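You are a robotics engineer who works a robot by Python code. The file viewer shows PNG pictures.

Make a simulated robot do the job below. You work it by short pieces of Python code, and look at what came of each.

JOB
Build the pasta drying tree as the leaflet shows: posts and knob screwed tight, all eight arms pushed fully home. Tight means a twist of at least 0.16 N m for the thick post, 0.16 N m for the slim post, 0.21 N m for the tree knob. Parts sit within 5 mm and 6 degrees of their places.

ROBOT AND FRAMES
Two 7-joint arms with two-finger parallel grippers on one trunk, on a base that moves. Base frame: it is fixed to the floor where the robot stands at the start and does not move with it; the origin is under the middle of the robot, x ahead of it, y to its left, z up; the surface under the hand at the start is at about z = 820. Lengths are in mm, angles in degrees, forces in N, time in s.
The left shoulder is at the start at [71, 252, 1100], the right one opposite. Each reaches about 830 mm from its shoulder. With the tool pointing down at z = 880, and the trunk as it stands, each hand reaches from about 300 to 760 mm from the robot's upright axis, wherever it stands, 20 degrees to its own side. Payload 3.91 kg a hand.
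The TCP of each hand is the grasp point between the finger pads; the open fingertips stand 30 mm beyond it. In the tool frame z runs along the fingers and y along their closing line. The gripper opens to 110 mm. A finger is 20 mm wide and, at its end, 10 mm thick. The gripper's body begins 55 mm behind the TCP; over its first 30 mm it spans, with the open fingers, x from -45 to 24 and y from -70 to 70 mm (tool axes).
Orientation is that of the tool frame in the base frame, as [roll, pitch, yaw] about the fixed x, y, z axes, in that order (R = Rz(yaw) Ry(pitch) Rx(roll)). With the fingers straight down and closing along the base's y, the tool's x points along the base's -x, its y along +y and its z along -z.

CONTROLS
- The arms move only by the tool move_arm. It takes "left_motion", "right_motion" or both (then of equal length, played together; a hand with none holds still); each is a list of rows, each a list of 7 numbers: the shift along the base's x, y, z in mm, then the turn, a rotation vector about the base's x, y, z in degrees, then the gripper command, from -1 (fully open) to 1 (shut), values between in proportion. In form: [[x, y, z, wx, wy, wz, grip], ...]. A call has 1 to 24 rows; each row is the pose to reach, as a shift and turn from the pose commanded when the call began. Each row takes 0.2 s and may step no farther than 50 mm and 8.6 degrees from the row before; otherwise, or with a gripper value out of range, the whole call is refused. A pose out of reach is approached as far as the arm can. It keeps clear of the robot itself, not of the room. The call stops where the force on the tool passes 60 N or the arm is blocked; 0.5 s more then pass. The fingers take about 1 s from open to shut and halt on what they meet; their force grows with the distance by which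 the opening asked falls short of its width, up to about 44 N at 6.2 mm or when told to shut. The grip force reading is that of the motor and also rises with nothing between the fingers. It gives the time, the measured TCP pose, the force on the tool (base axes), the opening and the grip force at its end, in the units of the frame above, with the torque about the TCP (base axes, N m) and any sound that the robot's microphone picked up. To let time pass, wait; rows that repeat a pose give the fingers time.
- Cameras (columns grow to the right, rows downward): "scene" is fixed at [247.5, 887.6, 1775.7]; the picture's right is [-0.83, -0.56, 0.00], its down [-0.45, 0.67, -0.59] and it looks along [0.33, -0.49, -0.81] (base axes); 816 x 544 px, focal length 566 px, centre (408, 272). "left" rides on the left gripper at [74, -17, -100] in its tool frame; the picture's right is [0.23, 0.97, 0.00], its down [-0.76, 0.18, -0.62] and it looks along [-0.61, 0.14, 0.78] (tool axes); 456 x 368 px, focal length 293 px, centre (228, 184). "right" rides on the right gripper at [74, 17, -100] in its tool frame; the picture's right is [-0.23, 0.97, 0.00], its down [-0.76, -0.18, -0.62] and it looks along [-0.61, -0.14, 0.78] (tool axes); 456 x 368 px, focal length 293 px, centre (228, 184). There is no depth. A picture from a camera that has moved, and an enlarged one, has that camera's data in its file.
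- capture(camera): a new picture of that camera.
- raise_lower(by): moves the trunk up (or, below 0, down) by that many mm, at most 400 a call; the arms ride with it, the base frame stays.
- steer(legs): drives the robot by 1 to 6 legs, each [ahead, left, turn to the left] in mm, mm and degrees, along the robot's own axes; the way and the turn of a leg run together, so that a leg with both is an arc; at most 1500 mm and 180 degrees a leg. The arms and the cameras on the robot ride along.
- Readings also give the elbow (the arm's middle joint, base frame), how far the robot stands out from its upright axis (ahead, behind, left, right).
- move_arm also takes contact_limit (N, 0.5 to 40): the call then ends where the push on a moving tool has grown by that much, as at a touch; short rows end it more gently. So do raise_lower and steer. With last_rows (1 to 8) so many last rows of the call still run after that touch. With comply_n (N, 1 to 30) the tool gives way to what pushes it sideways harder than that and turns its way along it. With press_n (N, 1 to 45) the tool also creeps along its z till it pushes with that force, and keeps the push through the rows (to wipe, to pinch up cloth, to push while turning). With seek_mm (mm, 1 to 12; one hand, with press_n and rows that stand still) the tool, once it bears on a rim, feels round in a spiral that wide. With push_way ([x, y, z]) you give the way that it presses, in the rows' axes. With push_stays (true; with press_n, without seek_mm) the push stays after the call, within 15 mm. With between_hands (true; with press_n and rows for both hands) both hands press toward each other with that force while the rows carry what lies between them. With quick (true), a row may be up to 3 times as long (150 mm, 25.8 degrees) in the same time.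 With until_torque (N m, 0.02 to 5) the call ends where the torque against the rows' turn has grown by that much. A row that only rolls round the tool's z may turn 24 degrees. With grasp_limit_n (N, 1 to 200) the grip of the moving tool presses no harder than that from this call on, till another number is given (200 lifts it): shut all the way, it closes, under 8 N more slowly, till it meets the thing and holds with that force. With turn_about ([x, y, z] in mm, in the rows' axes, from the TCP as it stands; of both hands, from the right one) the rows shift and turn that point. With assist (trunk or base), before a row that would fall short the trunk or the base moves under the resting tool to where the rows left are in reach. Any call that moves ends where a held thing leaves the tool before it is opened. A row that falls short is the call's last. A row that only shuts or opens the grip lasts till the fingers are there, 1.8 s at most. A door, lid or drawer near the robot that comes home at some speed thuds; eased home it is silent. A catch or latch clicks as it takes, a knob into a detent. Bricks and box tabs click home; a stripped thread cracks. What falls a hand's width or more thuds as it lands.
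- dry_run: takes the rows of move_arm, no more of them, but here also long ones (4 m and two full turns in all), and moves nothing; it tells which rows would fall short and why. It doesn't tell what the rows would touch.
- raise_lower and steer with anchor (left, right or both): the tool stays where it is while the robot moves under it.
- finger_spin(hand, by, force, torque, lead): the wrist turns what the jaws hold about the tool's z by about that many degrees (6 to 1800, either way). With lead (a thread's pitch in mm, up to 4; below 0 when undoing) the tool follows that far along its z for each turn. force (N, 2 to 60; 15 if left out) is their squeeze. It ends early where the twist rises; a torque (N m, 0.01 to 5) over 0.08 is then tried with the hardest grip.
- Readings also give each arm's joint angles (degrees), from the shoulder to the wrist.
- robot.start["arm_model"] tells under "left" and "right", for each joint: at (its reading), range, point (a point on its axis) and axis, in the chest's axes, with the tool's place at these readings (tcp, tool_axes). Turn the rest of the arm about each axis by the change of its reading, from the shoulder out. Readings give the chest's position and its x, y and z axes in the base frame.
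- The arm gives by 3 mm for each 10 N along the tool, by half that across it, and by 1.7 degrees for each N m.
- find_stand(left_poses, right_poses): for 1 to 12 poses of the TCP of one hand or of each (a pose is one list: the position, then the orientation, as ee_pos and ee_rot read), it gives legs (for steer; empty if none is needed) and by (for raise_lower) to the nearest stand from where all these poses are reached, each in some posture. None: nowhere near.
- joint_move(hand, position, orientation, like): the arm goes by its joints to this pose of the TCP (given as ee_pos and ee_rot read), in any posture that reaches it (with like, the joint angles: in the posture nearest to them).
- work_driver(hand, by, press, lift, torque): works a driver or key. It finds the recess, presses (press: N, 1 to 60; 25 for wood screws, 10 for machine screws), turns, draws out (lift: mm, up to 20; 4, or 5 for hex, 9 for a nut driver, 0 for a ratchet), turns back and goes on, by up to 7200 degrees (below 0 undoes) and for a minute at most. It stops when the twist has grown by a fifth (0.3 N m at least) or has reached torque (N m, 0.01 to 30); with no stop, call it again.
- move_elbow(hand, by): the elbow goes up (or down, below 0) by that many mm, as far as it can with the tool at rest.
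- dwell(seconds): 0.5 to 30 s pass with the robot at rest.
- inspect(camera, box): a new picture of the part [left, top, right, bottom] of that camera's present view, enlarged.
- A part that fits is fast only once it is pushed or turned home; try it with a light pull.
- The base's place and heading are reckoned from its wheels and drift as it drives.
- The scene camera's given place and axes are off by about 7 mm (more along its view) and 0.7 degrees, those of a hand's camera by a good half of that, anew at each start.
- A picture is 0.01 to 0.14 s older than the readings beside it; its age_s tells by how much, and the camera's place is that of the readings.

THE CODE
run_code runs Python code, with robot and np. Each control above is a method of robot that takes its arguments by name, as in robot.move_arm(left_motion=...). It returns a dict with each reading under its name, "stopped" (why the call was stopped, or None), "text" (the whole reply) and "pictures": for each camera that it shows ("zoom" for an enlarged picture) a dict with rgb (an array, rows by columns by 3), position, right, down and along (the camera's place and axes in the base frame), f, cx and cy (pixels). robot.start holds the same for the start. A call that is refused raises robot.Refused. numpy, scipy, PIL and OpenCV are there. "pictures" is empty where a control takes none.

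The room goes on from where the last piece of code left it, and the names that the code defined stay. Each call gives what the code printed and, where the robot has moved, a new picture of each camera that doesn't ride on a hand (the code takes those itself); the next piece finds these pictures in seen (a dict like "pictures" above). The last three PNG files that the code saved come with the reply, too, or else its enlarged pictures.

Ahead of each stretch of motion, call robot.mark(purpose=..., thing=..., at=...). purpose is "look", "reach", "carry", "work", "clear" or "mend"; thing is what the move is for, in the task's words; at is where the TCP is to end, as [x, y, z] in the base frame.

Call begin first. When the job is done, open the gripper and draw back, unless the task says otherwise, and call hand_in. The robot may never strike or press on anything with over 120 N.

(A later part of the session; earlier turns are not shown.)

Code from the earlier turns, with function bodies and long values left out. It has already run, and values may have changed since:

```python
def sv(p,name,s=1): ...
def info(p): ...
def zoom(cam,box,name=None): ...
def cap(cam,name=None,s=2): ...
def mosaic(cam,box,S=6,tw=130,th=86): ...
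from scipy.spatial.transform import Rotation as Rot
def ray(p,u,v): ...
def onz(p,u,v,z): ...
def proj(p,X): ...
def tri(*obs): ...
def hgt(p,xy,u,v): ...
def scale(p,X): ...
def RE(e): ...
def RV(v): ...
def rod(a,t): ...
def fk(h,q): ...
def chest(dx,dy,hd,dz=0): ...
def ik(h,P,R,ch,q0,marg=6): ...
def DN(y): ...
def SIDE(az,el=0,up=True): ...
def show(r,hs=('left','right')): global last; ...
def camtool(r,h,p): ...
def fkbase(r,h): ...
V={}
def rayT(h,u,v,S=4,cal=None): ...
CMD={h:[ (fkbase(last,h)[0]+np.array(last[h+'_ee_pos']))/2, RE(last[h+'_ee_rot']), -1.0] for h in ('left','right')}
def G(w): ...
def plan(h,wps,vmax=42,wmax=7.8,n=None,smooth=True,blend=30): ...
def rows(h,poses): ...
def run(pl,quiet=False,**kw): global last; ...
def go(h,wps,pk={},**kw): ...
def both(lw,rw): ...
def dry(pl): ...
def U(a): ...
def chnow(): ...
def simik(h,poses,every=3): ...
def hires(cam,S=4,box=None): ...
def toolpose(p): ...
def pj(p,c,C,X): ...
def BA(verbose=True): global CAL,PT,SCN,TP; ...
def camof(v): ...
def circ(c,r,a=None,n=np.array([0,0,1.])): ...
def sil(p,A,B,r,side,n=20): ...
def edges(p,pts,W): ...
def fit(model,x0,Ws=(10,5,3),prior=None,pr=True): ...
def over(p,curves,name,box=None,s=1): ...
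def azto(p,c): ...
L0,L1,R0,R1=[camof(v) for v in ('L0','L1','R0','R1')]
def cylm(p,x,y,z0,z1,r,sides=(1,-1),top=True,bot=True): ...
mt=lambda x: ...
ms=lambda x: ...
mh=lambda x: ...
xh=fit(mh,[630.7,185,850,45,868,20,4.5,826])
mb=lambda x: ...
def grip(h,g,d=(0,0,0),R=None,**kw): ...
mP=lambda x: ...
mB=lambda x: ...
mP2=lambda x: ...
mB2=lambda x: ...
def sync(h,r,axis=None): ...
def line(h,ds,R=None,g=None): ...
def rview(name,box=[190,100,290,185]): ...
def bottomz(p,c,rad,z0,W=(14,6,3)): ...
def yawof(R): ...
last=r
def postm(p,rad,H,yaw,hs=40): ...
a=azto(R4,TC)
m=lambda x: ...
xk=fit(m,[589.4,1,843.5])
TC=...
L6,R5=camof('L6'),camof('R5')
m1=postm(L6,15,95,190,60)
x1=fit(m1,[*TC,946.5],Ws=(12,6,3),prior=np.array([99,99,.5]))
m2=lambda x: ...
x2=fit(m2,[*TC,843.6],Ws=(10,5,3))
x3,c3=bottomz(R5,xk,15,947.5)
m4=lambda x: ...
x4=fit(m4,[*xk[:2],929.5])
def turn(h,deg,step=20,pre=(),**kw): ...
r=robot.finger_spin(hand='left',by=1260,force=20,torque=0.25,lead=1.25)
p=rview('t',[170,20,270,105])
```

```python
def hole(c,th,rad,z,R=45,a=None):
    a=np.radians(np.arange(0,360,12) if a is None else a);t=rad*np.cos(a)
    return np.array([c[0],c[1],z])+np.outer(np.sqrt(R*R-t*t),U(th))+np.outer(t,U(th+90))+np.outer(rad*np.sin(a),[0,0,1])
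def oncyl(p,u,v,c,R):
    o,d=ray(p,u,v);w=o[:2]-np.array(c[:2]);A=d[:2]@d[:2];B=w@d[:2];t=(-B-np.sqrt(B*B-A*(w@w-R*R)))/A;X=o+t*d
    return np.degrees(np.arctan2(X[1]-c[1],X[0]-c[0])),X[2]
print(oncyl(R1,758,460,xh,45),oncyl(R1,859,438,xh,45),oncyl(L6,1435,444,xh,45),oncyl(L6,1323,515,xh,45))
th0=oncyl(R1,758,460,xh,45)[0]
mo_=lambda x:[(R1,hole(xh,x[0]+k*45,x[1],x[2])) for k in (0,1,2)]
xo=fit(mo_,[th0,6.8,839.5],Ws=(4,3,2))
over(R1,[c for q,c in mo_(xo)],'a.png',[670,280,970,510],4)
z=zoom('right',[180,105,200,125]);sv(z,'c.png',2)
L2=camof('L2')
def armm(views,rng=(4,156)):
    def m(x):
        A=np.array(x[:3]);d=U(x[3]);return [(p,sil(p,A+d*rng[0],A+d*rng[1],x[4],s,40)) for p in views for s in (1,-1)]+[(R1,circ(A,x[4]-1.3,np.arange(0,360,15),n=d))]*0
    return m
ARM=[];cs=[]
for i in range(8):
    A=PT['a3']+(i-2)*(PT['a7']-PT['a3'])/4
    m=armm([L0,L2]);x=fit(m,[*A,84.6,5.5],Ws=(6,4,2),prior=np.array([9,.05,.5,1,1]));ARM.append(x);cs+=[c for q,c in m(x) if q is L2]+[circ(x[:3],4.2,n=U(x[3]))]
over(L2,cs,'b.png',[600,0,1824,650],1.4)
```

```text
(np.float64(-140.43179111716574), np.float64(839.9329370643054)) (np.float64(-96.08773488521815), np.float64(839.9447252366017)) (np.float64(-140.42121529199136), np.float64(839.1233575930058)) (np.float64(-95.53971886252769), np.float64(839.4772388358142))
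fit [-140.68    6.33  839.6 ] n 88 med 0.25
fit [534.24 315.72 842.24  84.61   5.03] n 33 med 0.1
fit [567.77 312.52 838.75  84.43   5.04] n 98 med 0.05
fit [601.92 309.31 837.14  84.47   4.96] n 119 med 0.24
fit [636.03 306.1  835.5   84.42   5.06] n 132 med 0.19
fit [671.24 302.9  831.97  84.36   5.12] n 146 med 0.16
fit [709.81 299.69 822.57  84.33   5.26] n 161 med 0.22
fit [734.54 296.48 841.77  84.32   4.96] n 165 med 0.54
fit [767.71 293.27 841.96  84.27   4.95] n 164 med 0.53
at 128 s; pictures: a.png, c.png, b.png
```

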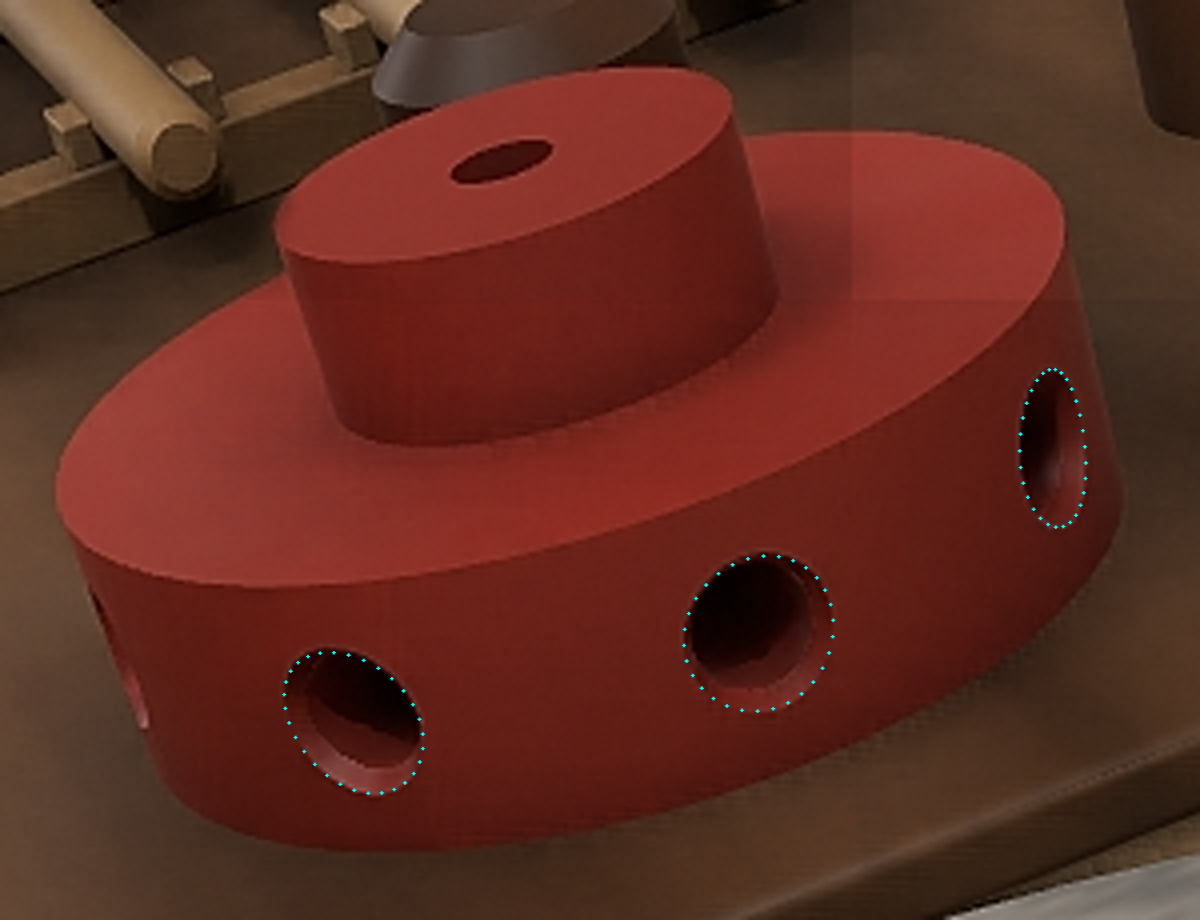

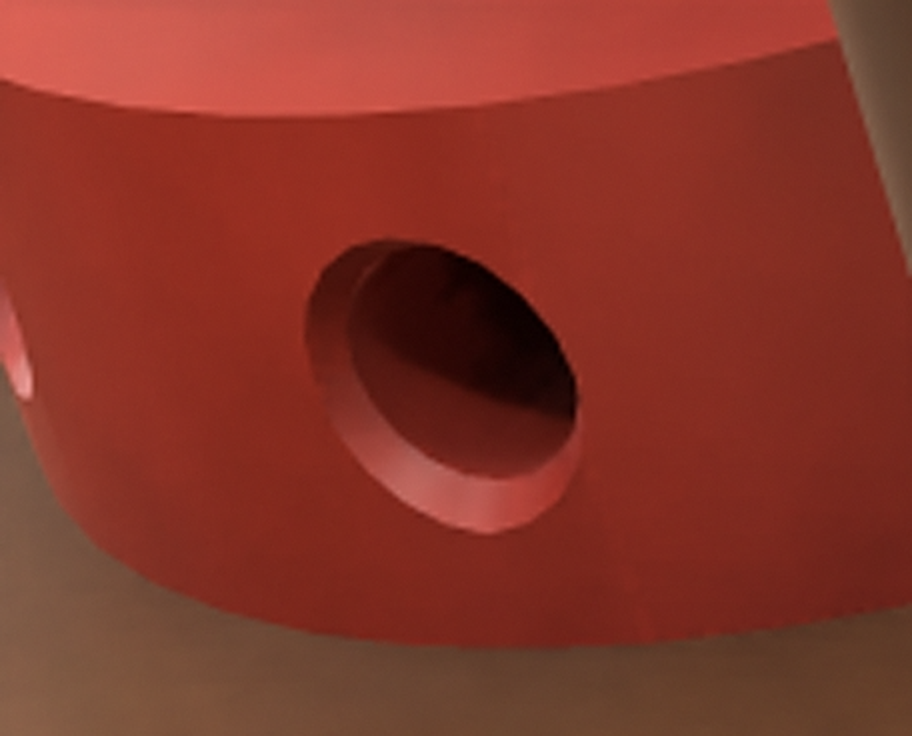

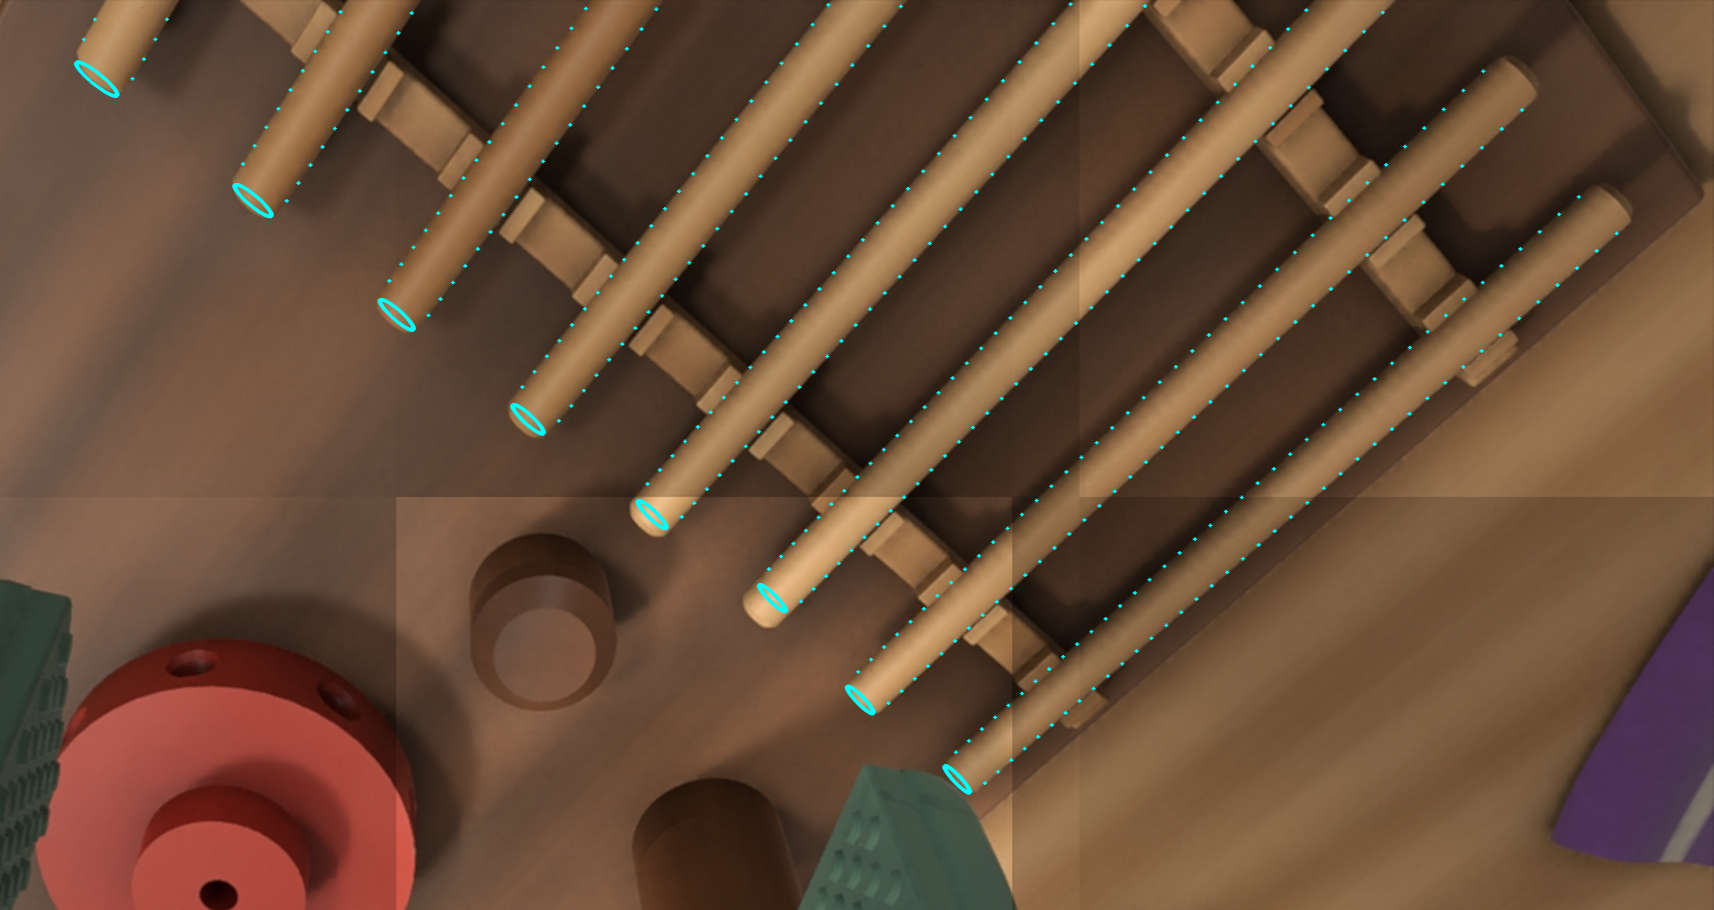

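```python
sync('left',last);CMD['left'][1]=RE(last['left_ee_rot']);CMD['left'][2]=G(45)
TC=np.array([589.0,-2.0]);T3=np.array([*TC,0])
for th in (-66,-58,-51,-44,250,257,264,271):
    ys=np.linspace(64,th,5)[1:]
    w=[(T3+[0,0,1120],None,None)]+[(T3+U(y)*120+[0,0,1120],DN(y),None) for y in ys]+[(T3+U(th)*120+[0,0,1058],None,None),(T3+U(th)*78+[0,0,1058],None,None)]
    print(th,end=' ');pp=plan('left',w);dry({'left':pp})
    for rad in (120,78):
        q,e,pts=ik('left',T3+U(th)*rad+[0,0,1058],DN(th),chnow(),np.array([105,0,-80,80,85,-98,np.clip(th-95,-160,160)]),marg=0);print('    ',np.round(q),round(e,1),np.round(pts[3]))
```

```text
-66 23 every row is in reach
     [ 107.   -7.  -81.   70.   85.  -99. -169.] 0.0 [ 541.  178. 1205.]
     [ 106.    0.  -80.   82.   86. -100. -164.] 0.0 [ 548.  223. 1199.]
-58 22 every row is in reach
     [ 107.   -7.  -81.   68.   85.  -98. -164.] 0.0 [ 542.  181. 1206.]
     [ 106.    1.  -80.   81.   86.  -99. -158.] 0.0 [ 548.  225. 1199.]
-51 21 every row is in reach
     [ 107.   -6.  -81.   66.   85.  -98. -159.] 0.0 [ 542.  185. 1206.]
     [ 106.    1.  -80.   80.   86.  -99. -153.] 0.0 [ 548.  229. 1200.]
-44 20 every row is in reach
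     [ 107.   -5.  -80.   65.   85.  -98. -154.] 0.0 [ 543.  191. 1207.]
     [ 106.    2.  -80.   80.   86.  -99. -147.] 0.0 [ 548.  233. 1200.]
250 30 left hand would fall short: row 22, 23, 24 (row 22: joint 7 at its end (1 is at the shoulder); short by 1.0 mm and 22.0 degrees; another posture of the arm reaches the last pose; with assist the robot looks for a place from which the rows are in reach)
     [ 105.   -6.  -80.   90.   87. -100.  165.] 0.0 [ 543.  190. 1196.]
     [ 105.    1.  -80.   95.   87. -100.  163.] 0.0 [ 548.  228. 1194.]
257 31 left hand would fall short: row 21, 22, 23, 24 (row 21: joint 7 at its end (1 is at the shoulder); short by 3.0 mm and 24.0 degrees; another posture of the arm reaches the last pose; with assist the robot looks for a place from which the rows are in reach)
     [ 105.   -6.  -80.   86.   87. -100.  169.] 0.0 [ 542.  185. 1198.]
     [ 105.    1.  -80.   92.   87. -100.  168.] 0.0 [ 548.  225. 1195.]
264 32 left hand would fall short: row 20, 21, 22, 23, 24 (row 20: joint 7 at its end (1 is at the shoulder); short by 2.0 mm and 24.0 degrees; another posture of the arm reaches the last pose; with assist the robot looks for a place from which the rows are in reach)
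     [119.  -6. -96.  83. 102. -85. 172.] 0.0 [ 536.  184. 1269.]
     [  96.   -2.  -70.   90.   77. -110.  172.] 0.0 [ 541.  211. 1150.]
271 33 left hand would fall short: row 20, 21, 22, 23, 24 (row 20: joint 7 at its end (1 is at the shoulder); short by 1.0 mm and 24.0 degrees; another posture of the arm reaches the last pose; with assist the robot looks for a place from which the rows are in reach)
     [ 130.   -9. -109.   79.  117.  -73.  172.] 0.0 [ 518.  169. 1322.]
     [  91.   -5.  -64.   87.   70. -115.  172.] 8.2 [ 534.  197. 1124.]
at 128 s; pictures: scene
```

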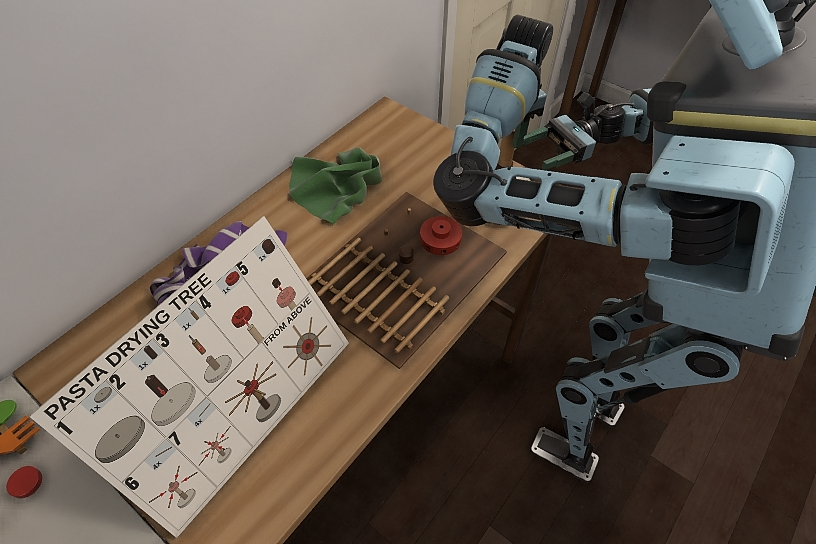

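```python
def rows(h,poses):
    out=[];prev=np.zeros(3)
    for p,R,g in poses:
        v=Rot.from_matrix(R@CMD[h][1].T).as_rotvec(degrees=True);n=np.linalg.norm(v)
        if n>1:
            v2=v*(n-360)/n
            if np.linalg.norm(v2-prev)<np.linalg.norm(v-prev): v=v2
        prev=v;out.append([*map(float,p-CMD[h][0]),*map(float,v),float(np.clip(g,-1,1))])
    return out
for th in (-76,-72,-68,-64,248,252,256,260,264):
    ys=np.linspace(64,th,5)[1:]
    w=[(T3+[0,0,1120],None,None)]+[(T3+U(y)*110+[0,0,1120],DN(y),None) for y in ys]+[(T3+U(th)*110+[0,0,1058],None,None),(T3+U(th)*78+[0,0,1058],None,None)]
    print(th,end=' ');pp=plan('left',w);dry({'left':pp})
```

```text
-76 24 left hand would fall short: row 21, 22 (row 21: joint 7 at its end (1 is at the shoulder); short by 4.0 mm and 2.0 degrees; another posture of the arm reaches the last pose; with assist the robot looks for a place from which the rows are in reach)
-72 23 every row is in reach
-68 23 every row is in reach
-64 22 every row is in reach
248 30 every row is in reach
252 30 every row is in reach
256 31 every row is in reach
260 31 every row is in reach
264 32 every row is in reach
at 128 s; pictures: scene
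```

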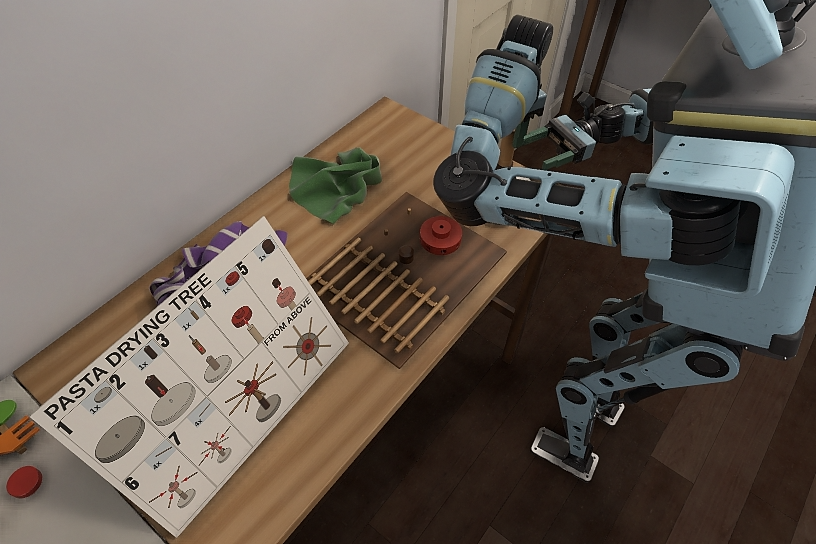

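```python
robot.mark(purpose='reach',thing='hub',at=[630.6,185.1,884])
p0=CMD['left'][0]
pl_={'left':plan('left',[(p0+[0,0,35],DN(64),G(56)),(p0+U(66)*60+[0,0,35],DN(66),G(58)),([630.4,184.4,960],DN(75),None),([630.4,184.4,884],None,G(54))],blend=22)}
dry(pl_);r=run(pl_)
V['L7']=hires('left');L7=camof('L7')
def hubm(p,yaw):
    return lambda x:[(p,circ(x[:3],20,yaw+np.r_[-60:60:5])),(p,circ(x[:3],20,yaw+180+np.r_[-50:50:5])),(p,circ(x[:3],4.42,np.r_[0:360:12])),(p,circ(x[:3]-[0,0,16],45,yaw+np.r_[-80:80:3]))]
m=hubm(L7,75);x=fit(m,[xh[0],xh[1],xh[4]],Ws=(14,6,3));print('in tool',L7['R'].T@(x-L7['P']),L7['P'],x-L7['P'])
over(L7,[c for q,c in m(x)],'a.png')
```

```text
10 every row is in reach
t 130.2 stopped: stopped in row 10 (left hand): the force on the tool passed its limit at 92 N (the readings are from after the stop); the commanded pose is now the measured one
  left [630.1, 185.4, 898.8] [179.9, 0.2, 74.9] F [0.9, -0.3, 0.9] T [0.03, -0.05, 0.01] w 54.4 0.7 q [88.2, 41.1, -85.0, 104.8, 73.3, -85.8, -41.4] el [469.6, 447.3, 1117.6]
  left joints allow a turn about the tool's z of [130.0, -230.0]
  stops so far 1, the hardest at 92 N
  stopped in row 10 (left hand) the force on the tool passed its limit at 92 N (the readings are from after the stop); the commanded pose is now the measured one
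   left read-cmd [-0.3  1.  14.8] fk-cmd [-0.5   2.   12.64] rot [-0.22 -0.04 -0.1 ]
fit [629.44 184.88 863.79] n 9 med 0.2
in tool [-1.13 -1.27 33.98] [630.92 185.73 897.78] [ -1.48  -0.85 -33.98]
at 130 s; hardest force stop 92 N; pictures: scene, a.png
```

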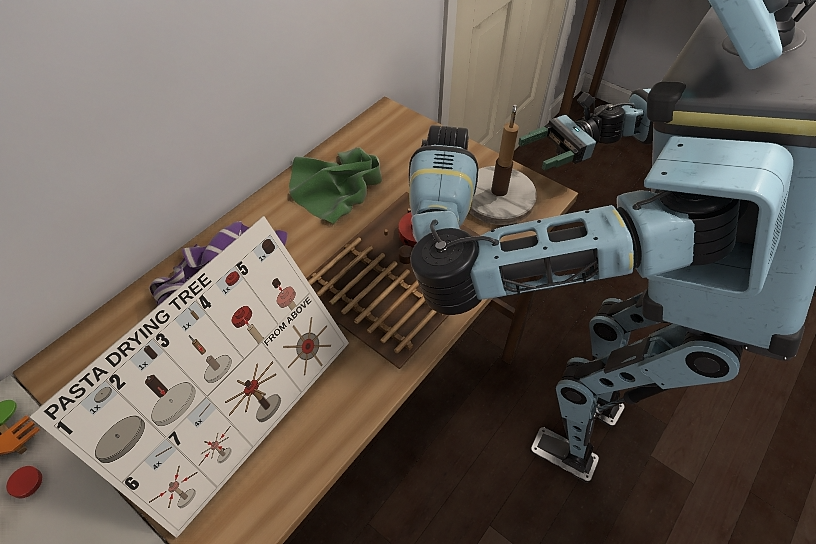

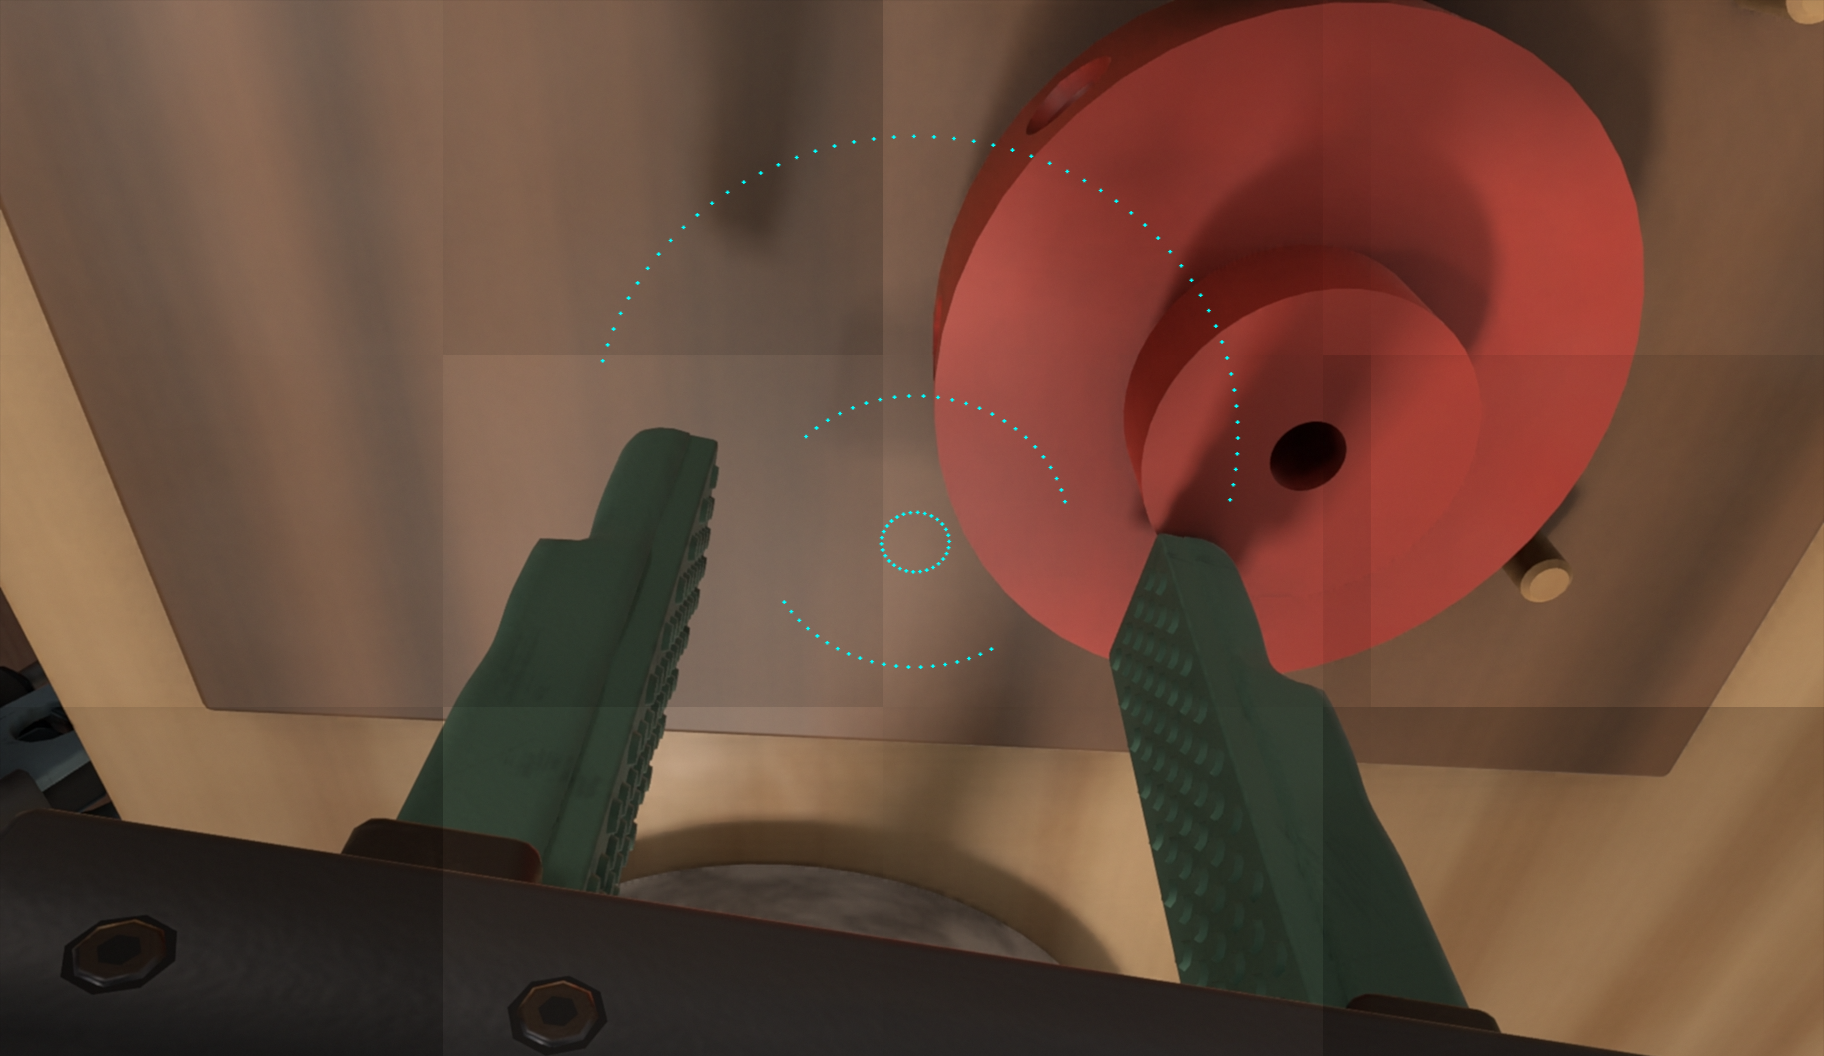

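```python
print(last['text'])
sync('left',last);CMD['left'][1]=RE(last['left_ee_rot'])
print('hub',onz(L7,1308,456,867.5),'peg',onz(L7,1547,582,839),'corner',onz(L7,1668,775,826),onz(L7,207,708,826),'old corner',PT['trayFR'],onz(L6,1606,12,826))
zz=zoom('scene',[290,140,560,380],'a.png')
V['R7']=hires('right');sv(V['R7'],'b.png')
```

```text
t: 130.2
left_ee_pos: [630.1, 185.4, 898.8]
left_ee_rot: [179.9, 0.2, 74.9]
left_ft_force: [0.9, -0.3, 0.9]
left_ft_torque: [0.03, -0.05, 0.01]
left_grip_width: 54.4
left_grasp_force: 0.7
left_joint angles: [88.2, 41.1, -85.0, 104.8, 73.3, -85.8, -41.4]
left_elbow: [469.6, 447.3, 1117.6]
right_ee_pos: [543.0, -100.9, 915.0]
right_ee_rot: [-33.9, -89.9, -83.6]
right_ft_force: [0.2, 0.2, 0.4]
right_ft_torque: [0.02, -0.03, 0.03]
right_grip_width: 78.8
right_grasp_force: 0.0
right_joint angles: [17.1, 45.6, -38.2, 118.4, -42.8, 16.7, -104.3]
right_elbow: [229.7, -478.9, 963.5]
left joints allow a turn about the tool's z of: [130.0, -230.0]
trunk travel left (down, up): [-464.0, 50.0]
robot x, y, heading: [170.6, 0.8, 0.3]
stands out: [517.0, 280.0, 515.0, 556.0]
chest position: [194.1, -0.1, 1213.8]
chest axes: [[0.9497, -0.0006, -0.3132], [0.0007, 1.0, 0.0], [0.3132, -0.0002, 0.9497]]
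stops so far: 1, the hardest at 92 N
stopped in row 10 (left hand): the force on the tool passed its limit at 92 N (the readings are from after the stop); the commanded pose is now the measured one
hub [677.4  196.98 867.5 ] peg [728.86 159.76 839.  ] corner [773.5  106.22 826.  ] [495.57 133.76 826.  ] old corner [773.22 107.65 825.64] [496.   132.36 826.  ]
at 130 s; pictures: a.png, b.png
```

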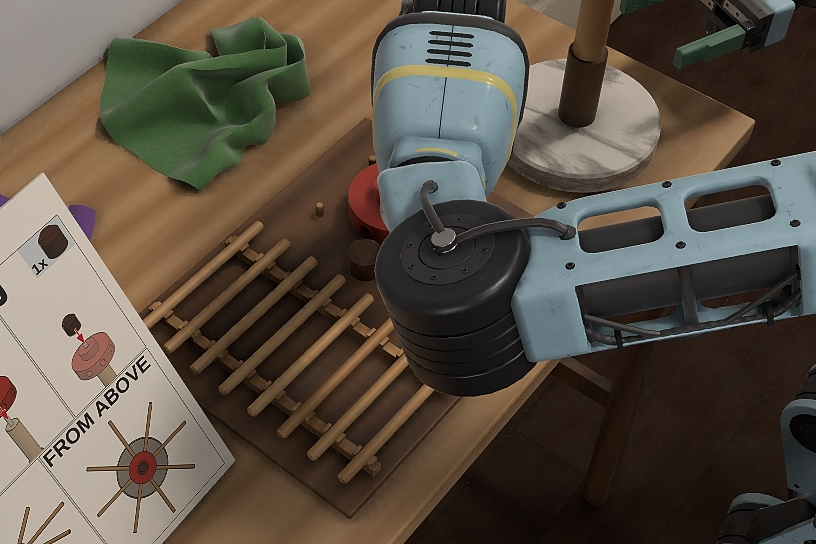

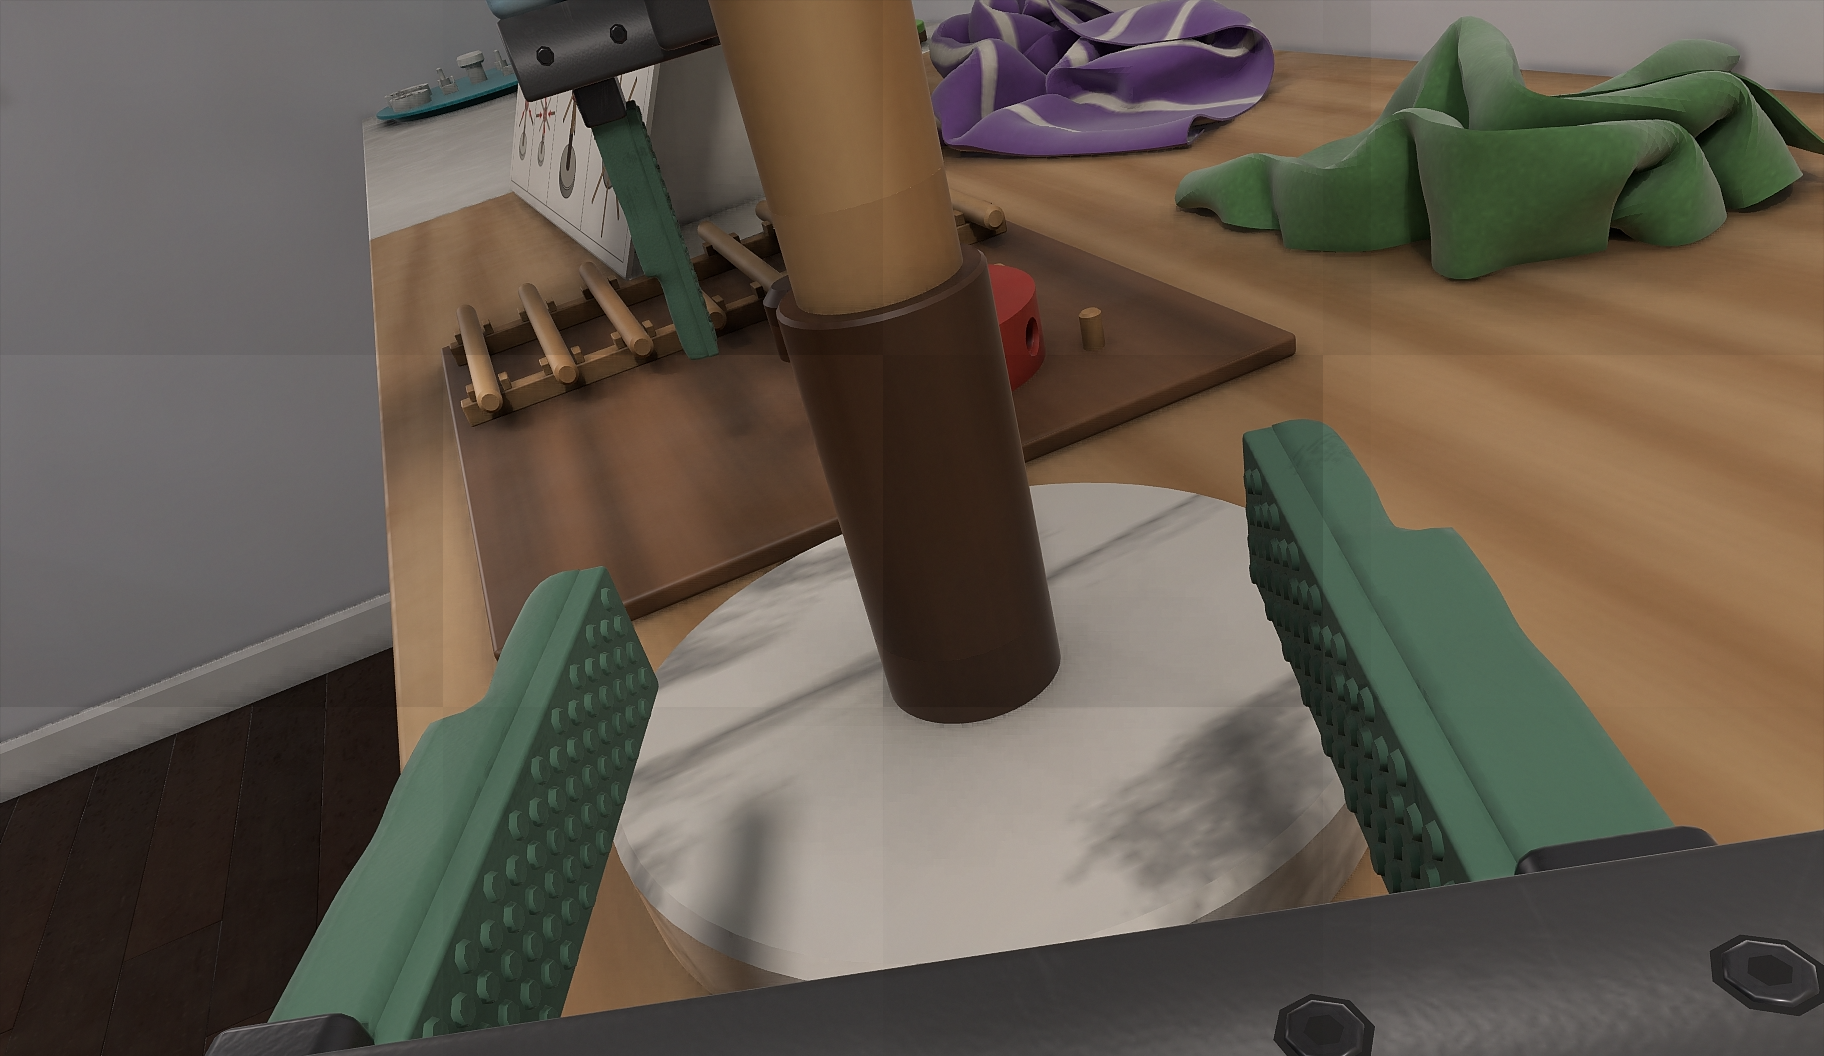

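```python
m=lambda x:[(L7,circ(x[:3],20,np.r_[0:170:5])),(L7,circ(x[:3],4.42,np.r_[0:360:12])),(L7,circ(x[:3]-[0,0,16],45,np.r_[-80:230:3]))]
xh2=fit(m,[677.4,197,867.5],Ws=(14,6,3));print(oncyl(L7,1068,96,xh2,45))
robot.mark(purpose='mend',thing='hub',at=[float(xh2[0]),float(xh2[1]),884])
d=xh2-L7['P'];p0=CMD['left'][0]
r=go('left',[(p0+[0,0,14],DN(75),G(58)),(p0+[d[0],d[1],14],None,None),(p0+[d[0],d[1],8],None,None)],pk=dict(vmax=18,blend=8))
V['L8']=hires('left',box=[110,0,350,230]);L8=camof('L8')
m=hubm(L8,75);x=fit(m,xh2,Ws=(14,6,3));print('in tool',L8['R'].T@(x-L8['P']),L8['P'],x-L8['P'])
over(L8,[c for q,c in m(x)],'a.png')
```

```text
fit [677.5  196.87 867.42] n 165 med 0.31
(np.float64(128.30379939333812), np.float64(841.4029746186156))
t 131.6 stopped: None
  left [678.0, 196.3, 906.1] [180.0, 0.2, 74.9] F [0.3, 0.4, 0.4] T [0.0, -0.02, 0.03] w 56.9 0.1 q [89.9, 38.2, -83.3, 94.2, 75.4, -86.3, -49.4] el [480.5, 434.4, 1124.6]
  left joints allow a turn about the tool's z of [120.0, -230.0]
  stops so far 1, the hardest at 92 N
   left read-cmd [ 1.42 -0.74  0.38] fk-cmd [ 0.07  0.47 -0.34] rot [-0.19  0.05 -0.1 ]
fit [676.25 197.15 869.26] n 14 med 1.47
in tool [ 0.1  -1.48 36.63] [677.7  196.75 905.88] [ -1.45   0.4  -36.63]
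at 132 s; pictures: scene, a.png
```

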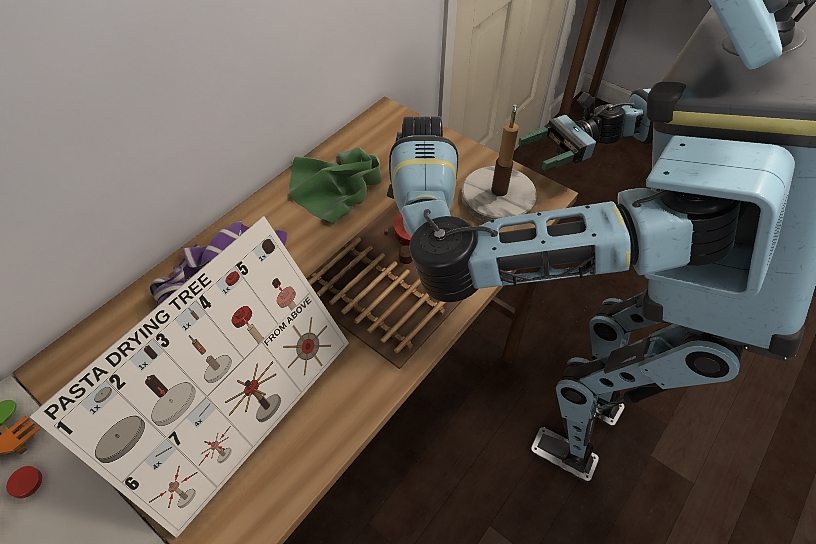

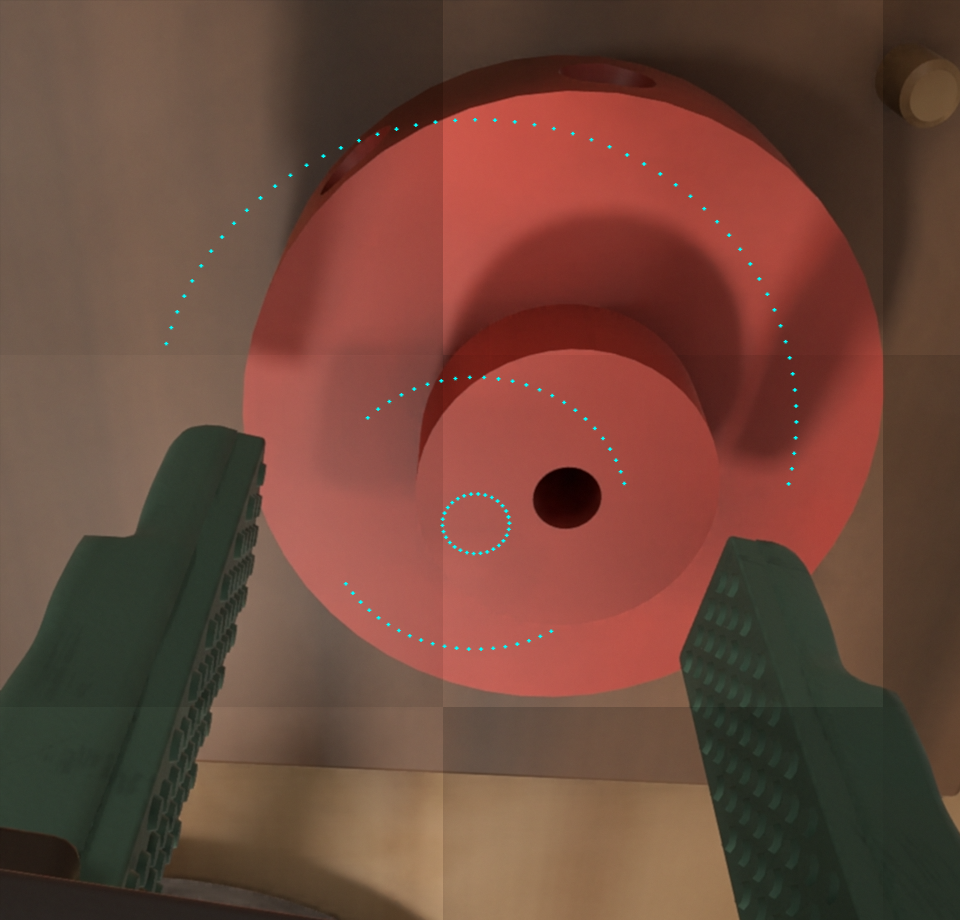

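```python
x=fit(m,onz(L8,567,498,867.5),Ws=(14,6,3));print(x-L8['P'],oncyl(L8,606,75,x,45))
r=robot.dwell(seconds=1.5);last=r
V['L9']=hires('left',box=[110,0,350,230]);L9=camof('L9')
m=hubm(L9,75);xh2=fit(m,x,Ws=(14,6,3));print(xh2-L9['P'])
over(L9,[c for q,c in m(xh2)],'a.png')
```

```text
fit [688.4  199.27 866.96] n 120 med 0.25
[ 10.71   2.53 -38.92] (np.float64(82.33237891712542), np.float64(839.5969878512437))
fit [688.32 199.12 867.12] n 121 med 0.25
[ 10.97   2.72 -38.9 ]
at 133 s; pictures: scene, a.png
```

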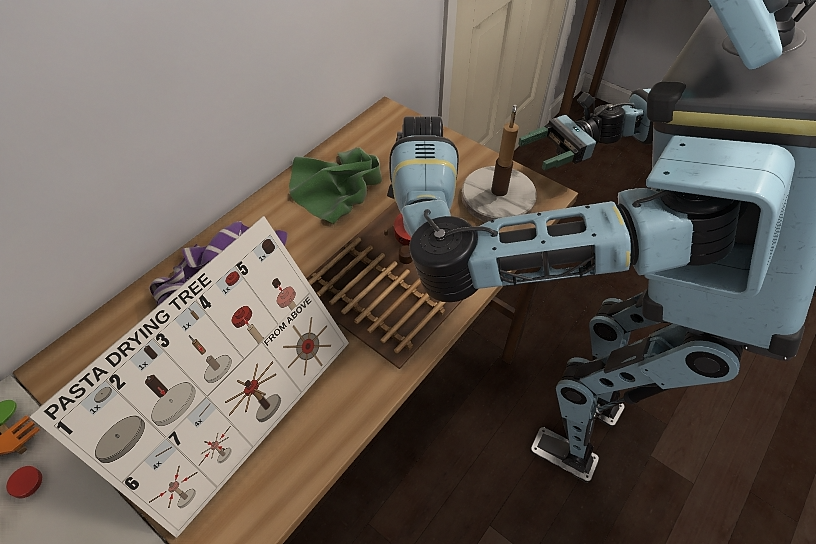

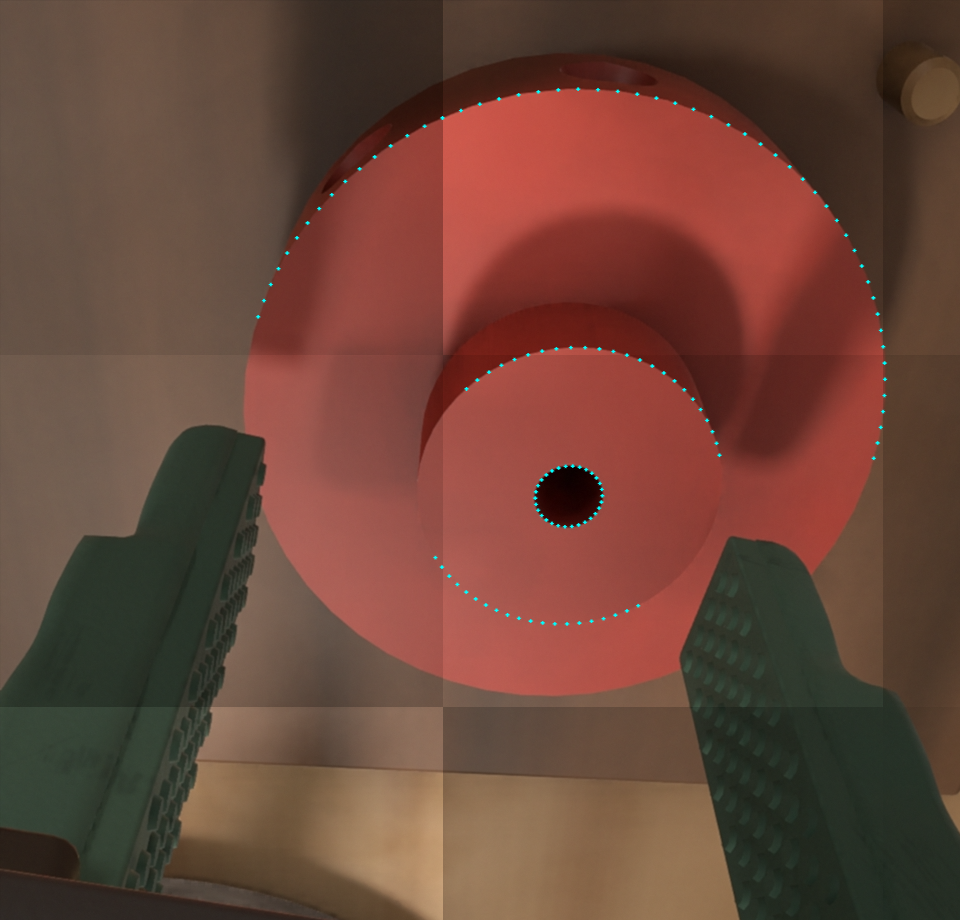

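```python
d=xh2-L9['P']
robot.mark(purpose='reach',thing='hub',at=[688.3,199.1,884])
r=run({'left':line('left',[[d[0]*.6,d[1]*.6,-2],[d[0],d[1],-6],[d[0],d[1],-14],[d[0],d[1],-22]],g=G(52))},contact_limit=8)
V['L10']=hires('left',box=[110,0,350,230]);p=camof('L10')
m=hubm(p,75);x=fit(m,xh2,Ws=(14,6,3));d=x-p['P'];print(d)
over(p,[c for q,c in m(x)],'a.png')
```

```text
t 134.6 stopped: None
  left [687.4, 199.3, 884.1] [-179.8, -0.2, 74.9] F [0.1, -0.3, -0.2] T [0.02, 0.01, 0.04] w 52.3 0.1 q [88.2, 36.5, -83.9, 89.7, 74.0, -84.3, -51.9] el [488.2, 424.6, 1110.4]
  left joints allow a turn about the tool's z of [120.0, -230.0]
  stops so far 1, the hardest at 92 N
   left read-cmd [-0.15 -0.46  0.38] fk-cmd [-0.32 -0.19 -1.32] rot [ 0.25  0.14 -0.1 ]
fit [687.99 199.23 866.94] n 115 med 0.27
[ -0.4    0.11 -16.45]
at 135 s; pictures: scene, a.png
```

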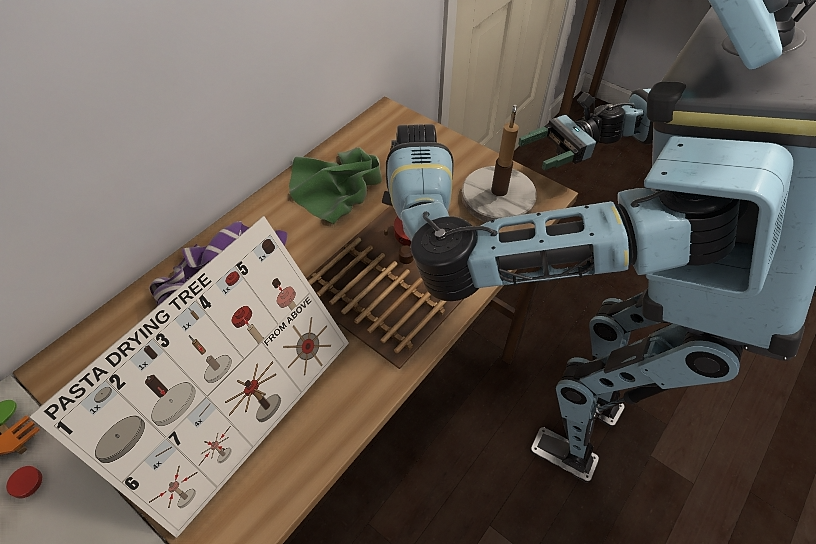

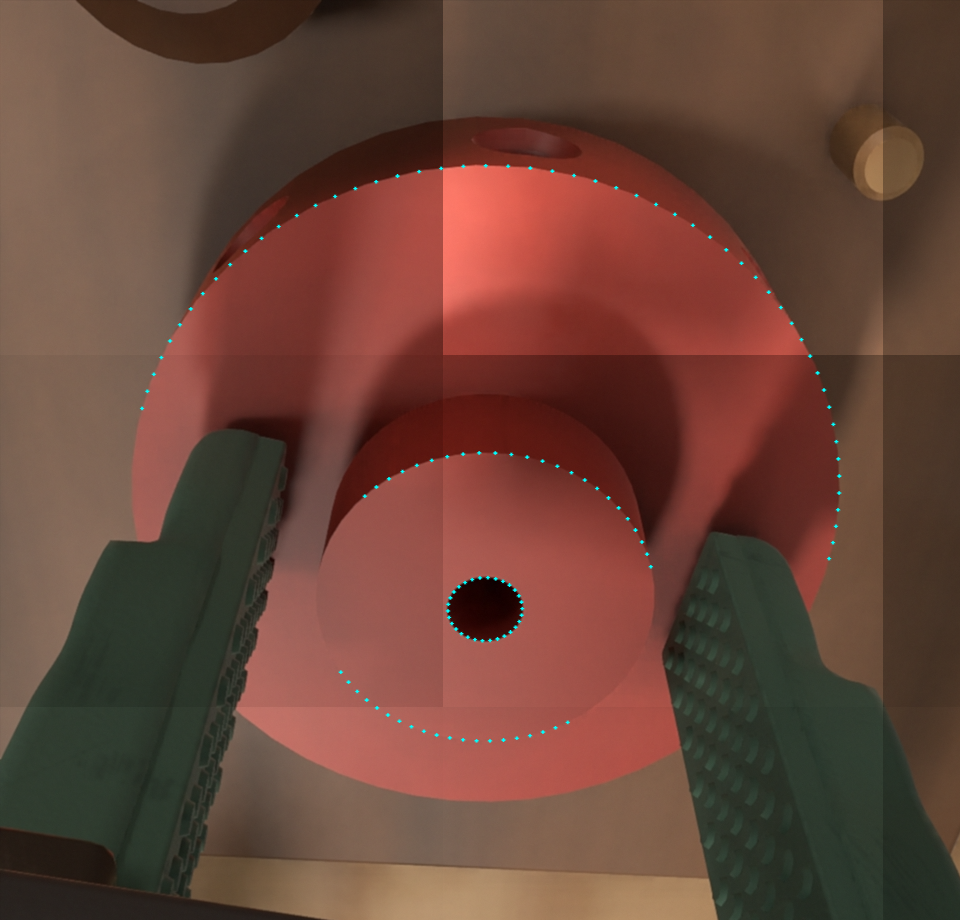

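```python
r=grip('left',1)
if 36<r['left_grip_width']<42:
    robot.mark(purpose='carry',thing='hub',at=[588.7,-2,1080])
    p0=CMD['left'][0];TC=np.array([588.5,-2.0])
    pl_={'left':plan('left',[(p0+[0,0,60],None,None),([635,95,1150],DN(70),None),([*TC,1153],DN(67.7),None),([*TC,1138],None,None)],blend=25)}
    dry(pl_);r=run(pl_)
    V['L11']=hires('left');sv(V['L11'],'a.png')
    p=rview('t',[170,20,270,105]);x,cs=bottomz(p,xk,15,930.2,W=(6,3,2))
```

```text
t 135.5 stopped: None
  left [687.4, 199.2, 884.1] [-179.8, -0.2, 74.9] F [-0.9, 0.9, -0.3] T [-0.02, -0.04, -0.02] w 38.8 43.5 q [88.2, 36.5, -83.9, 89.7, 73.9, -84.3, -51.8] el [488.2, 424.6, 1110.4]
  left_mean force [0.39, 0.25, 0.1]
  right_mean force [0.07, -0.03, 0.04]
  left joints allow a turn about the tool's z of [120.0, -230.0]
  stops so far 1, the hardest at 92 N
   left read-cmd [-0.15 -0.56  0.38] fk-cmd [-0.04  0.   -1.27] rot [ 0.25  0.14 -0.1 ]
11 every row is in reach
t 138.2 stopped: None
  left [588.1, -3.1, 1138.4] [-179.8, -0.4, 67.7] F [0.2, 0.1, -1.4] T [0.0, -0.02, -0.02] w 38.8 43.5 q [120.4, 12.9, -83.6, 97.2, 103.0, -97.9, -26.5] el [536.0, 298.4, 1282.8]
  left joints allow a turn about the tool's z of [140.0, -220.0]
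  stops so far 1, the hardest at 92 N
   left read-cmd [-0.4 -1.1  0.4] fk-cmd [-1.12 -0.05 -0.88] rot [0.45 0.03 0.  ]
fit [588.27  -1.13 930.15] n 69 med 0.01
at 138 s; pictures: scene, a.png
```

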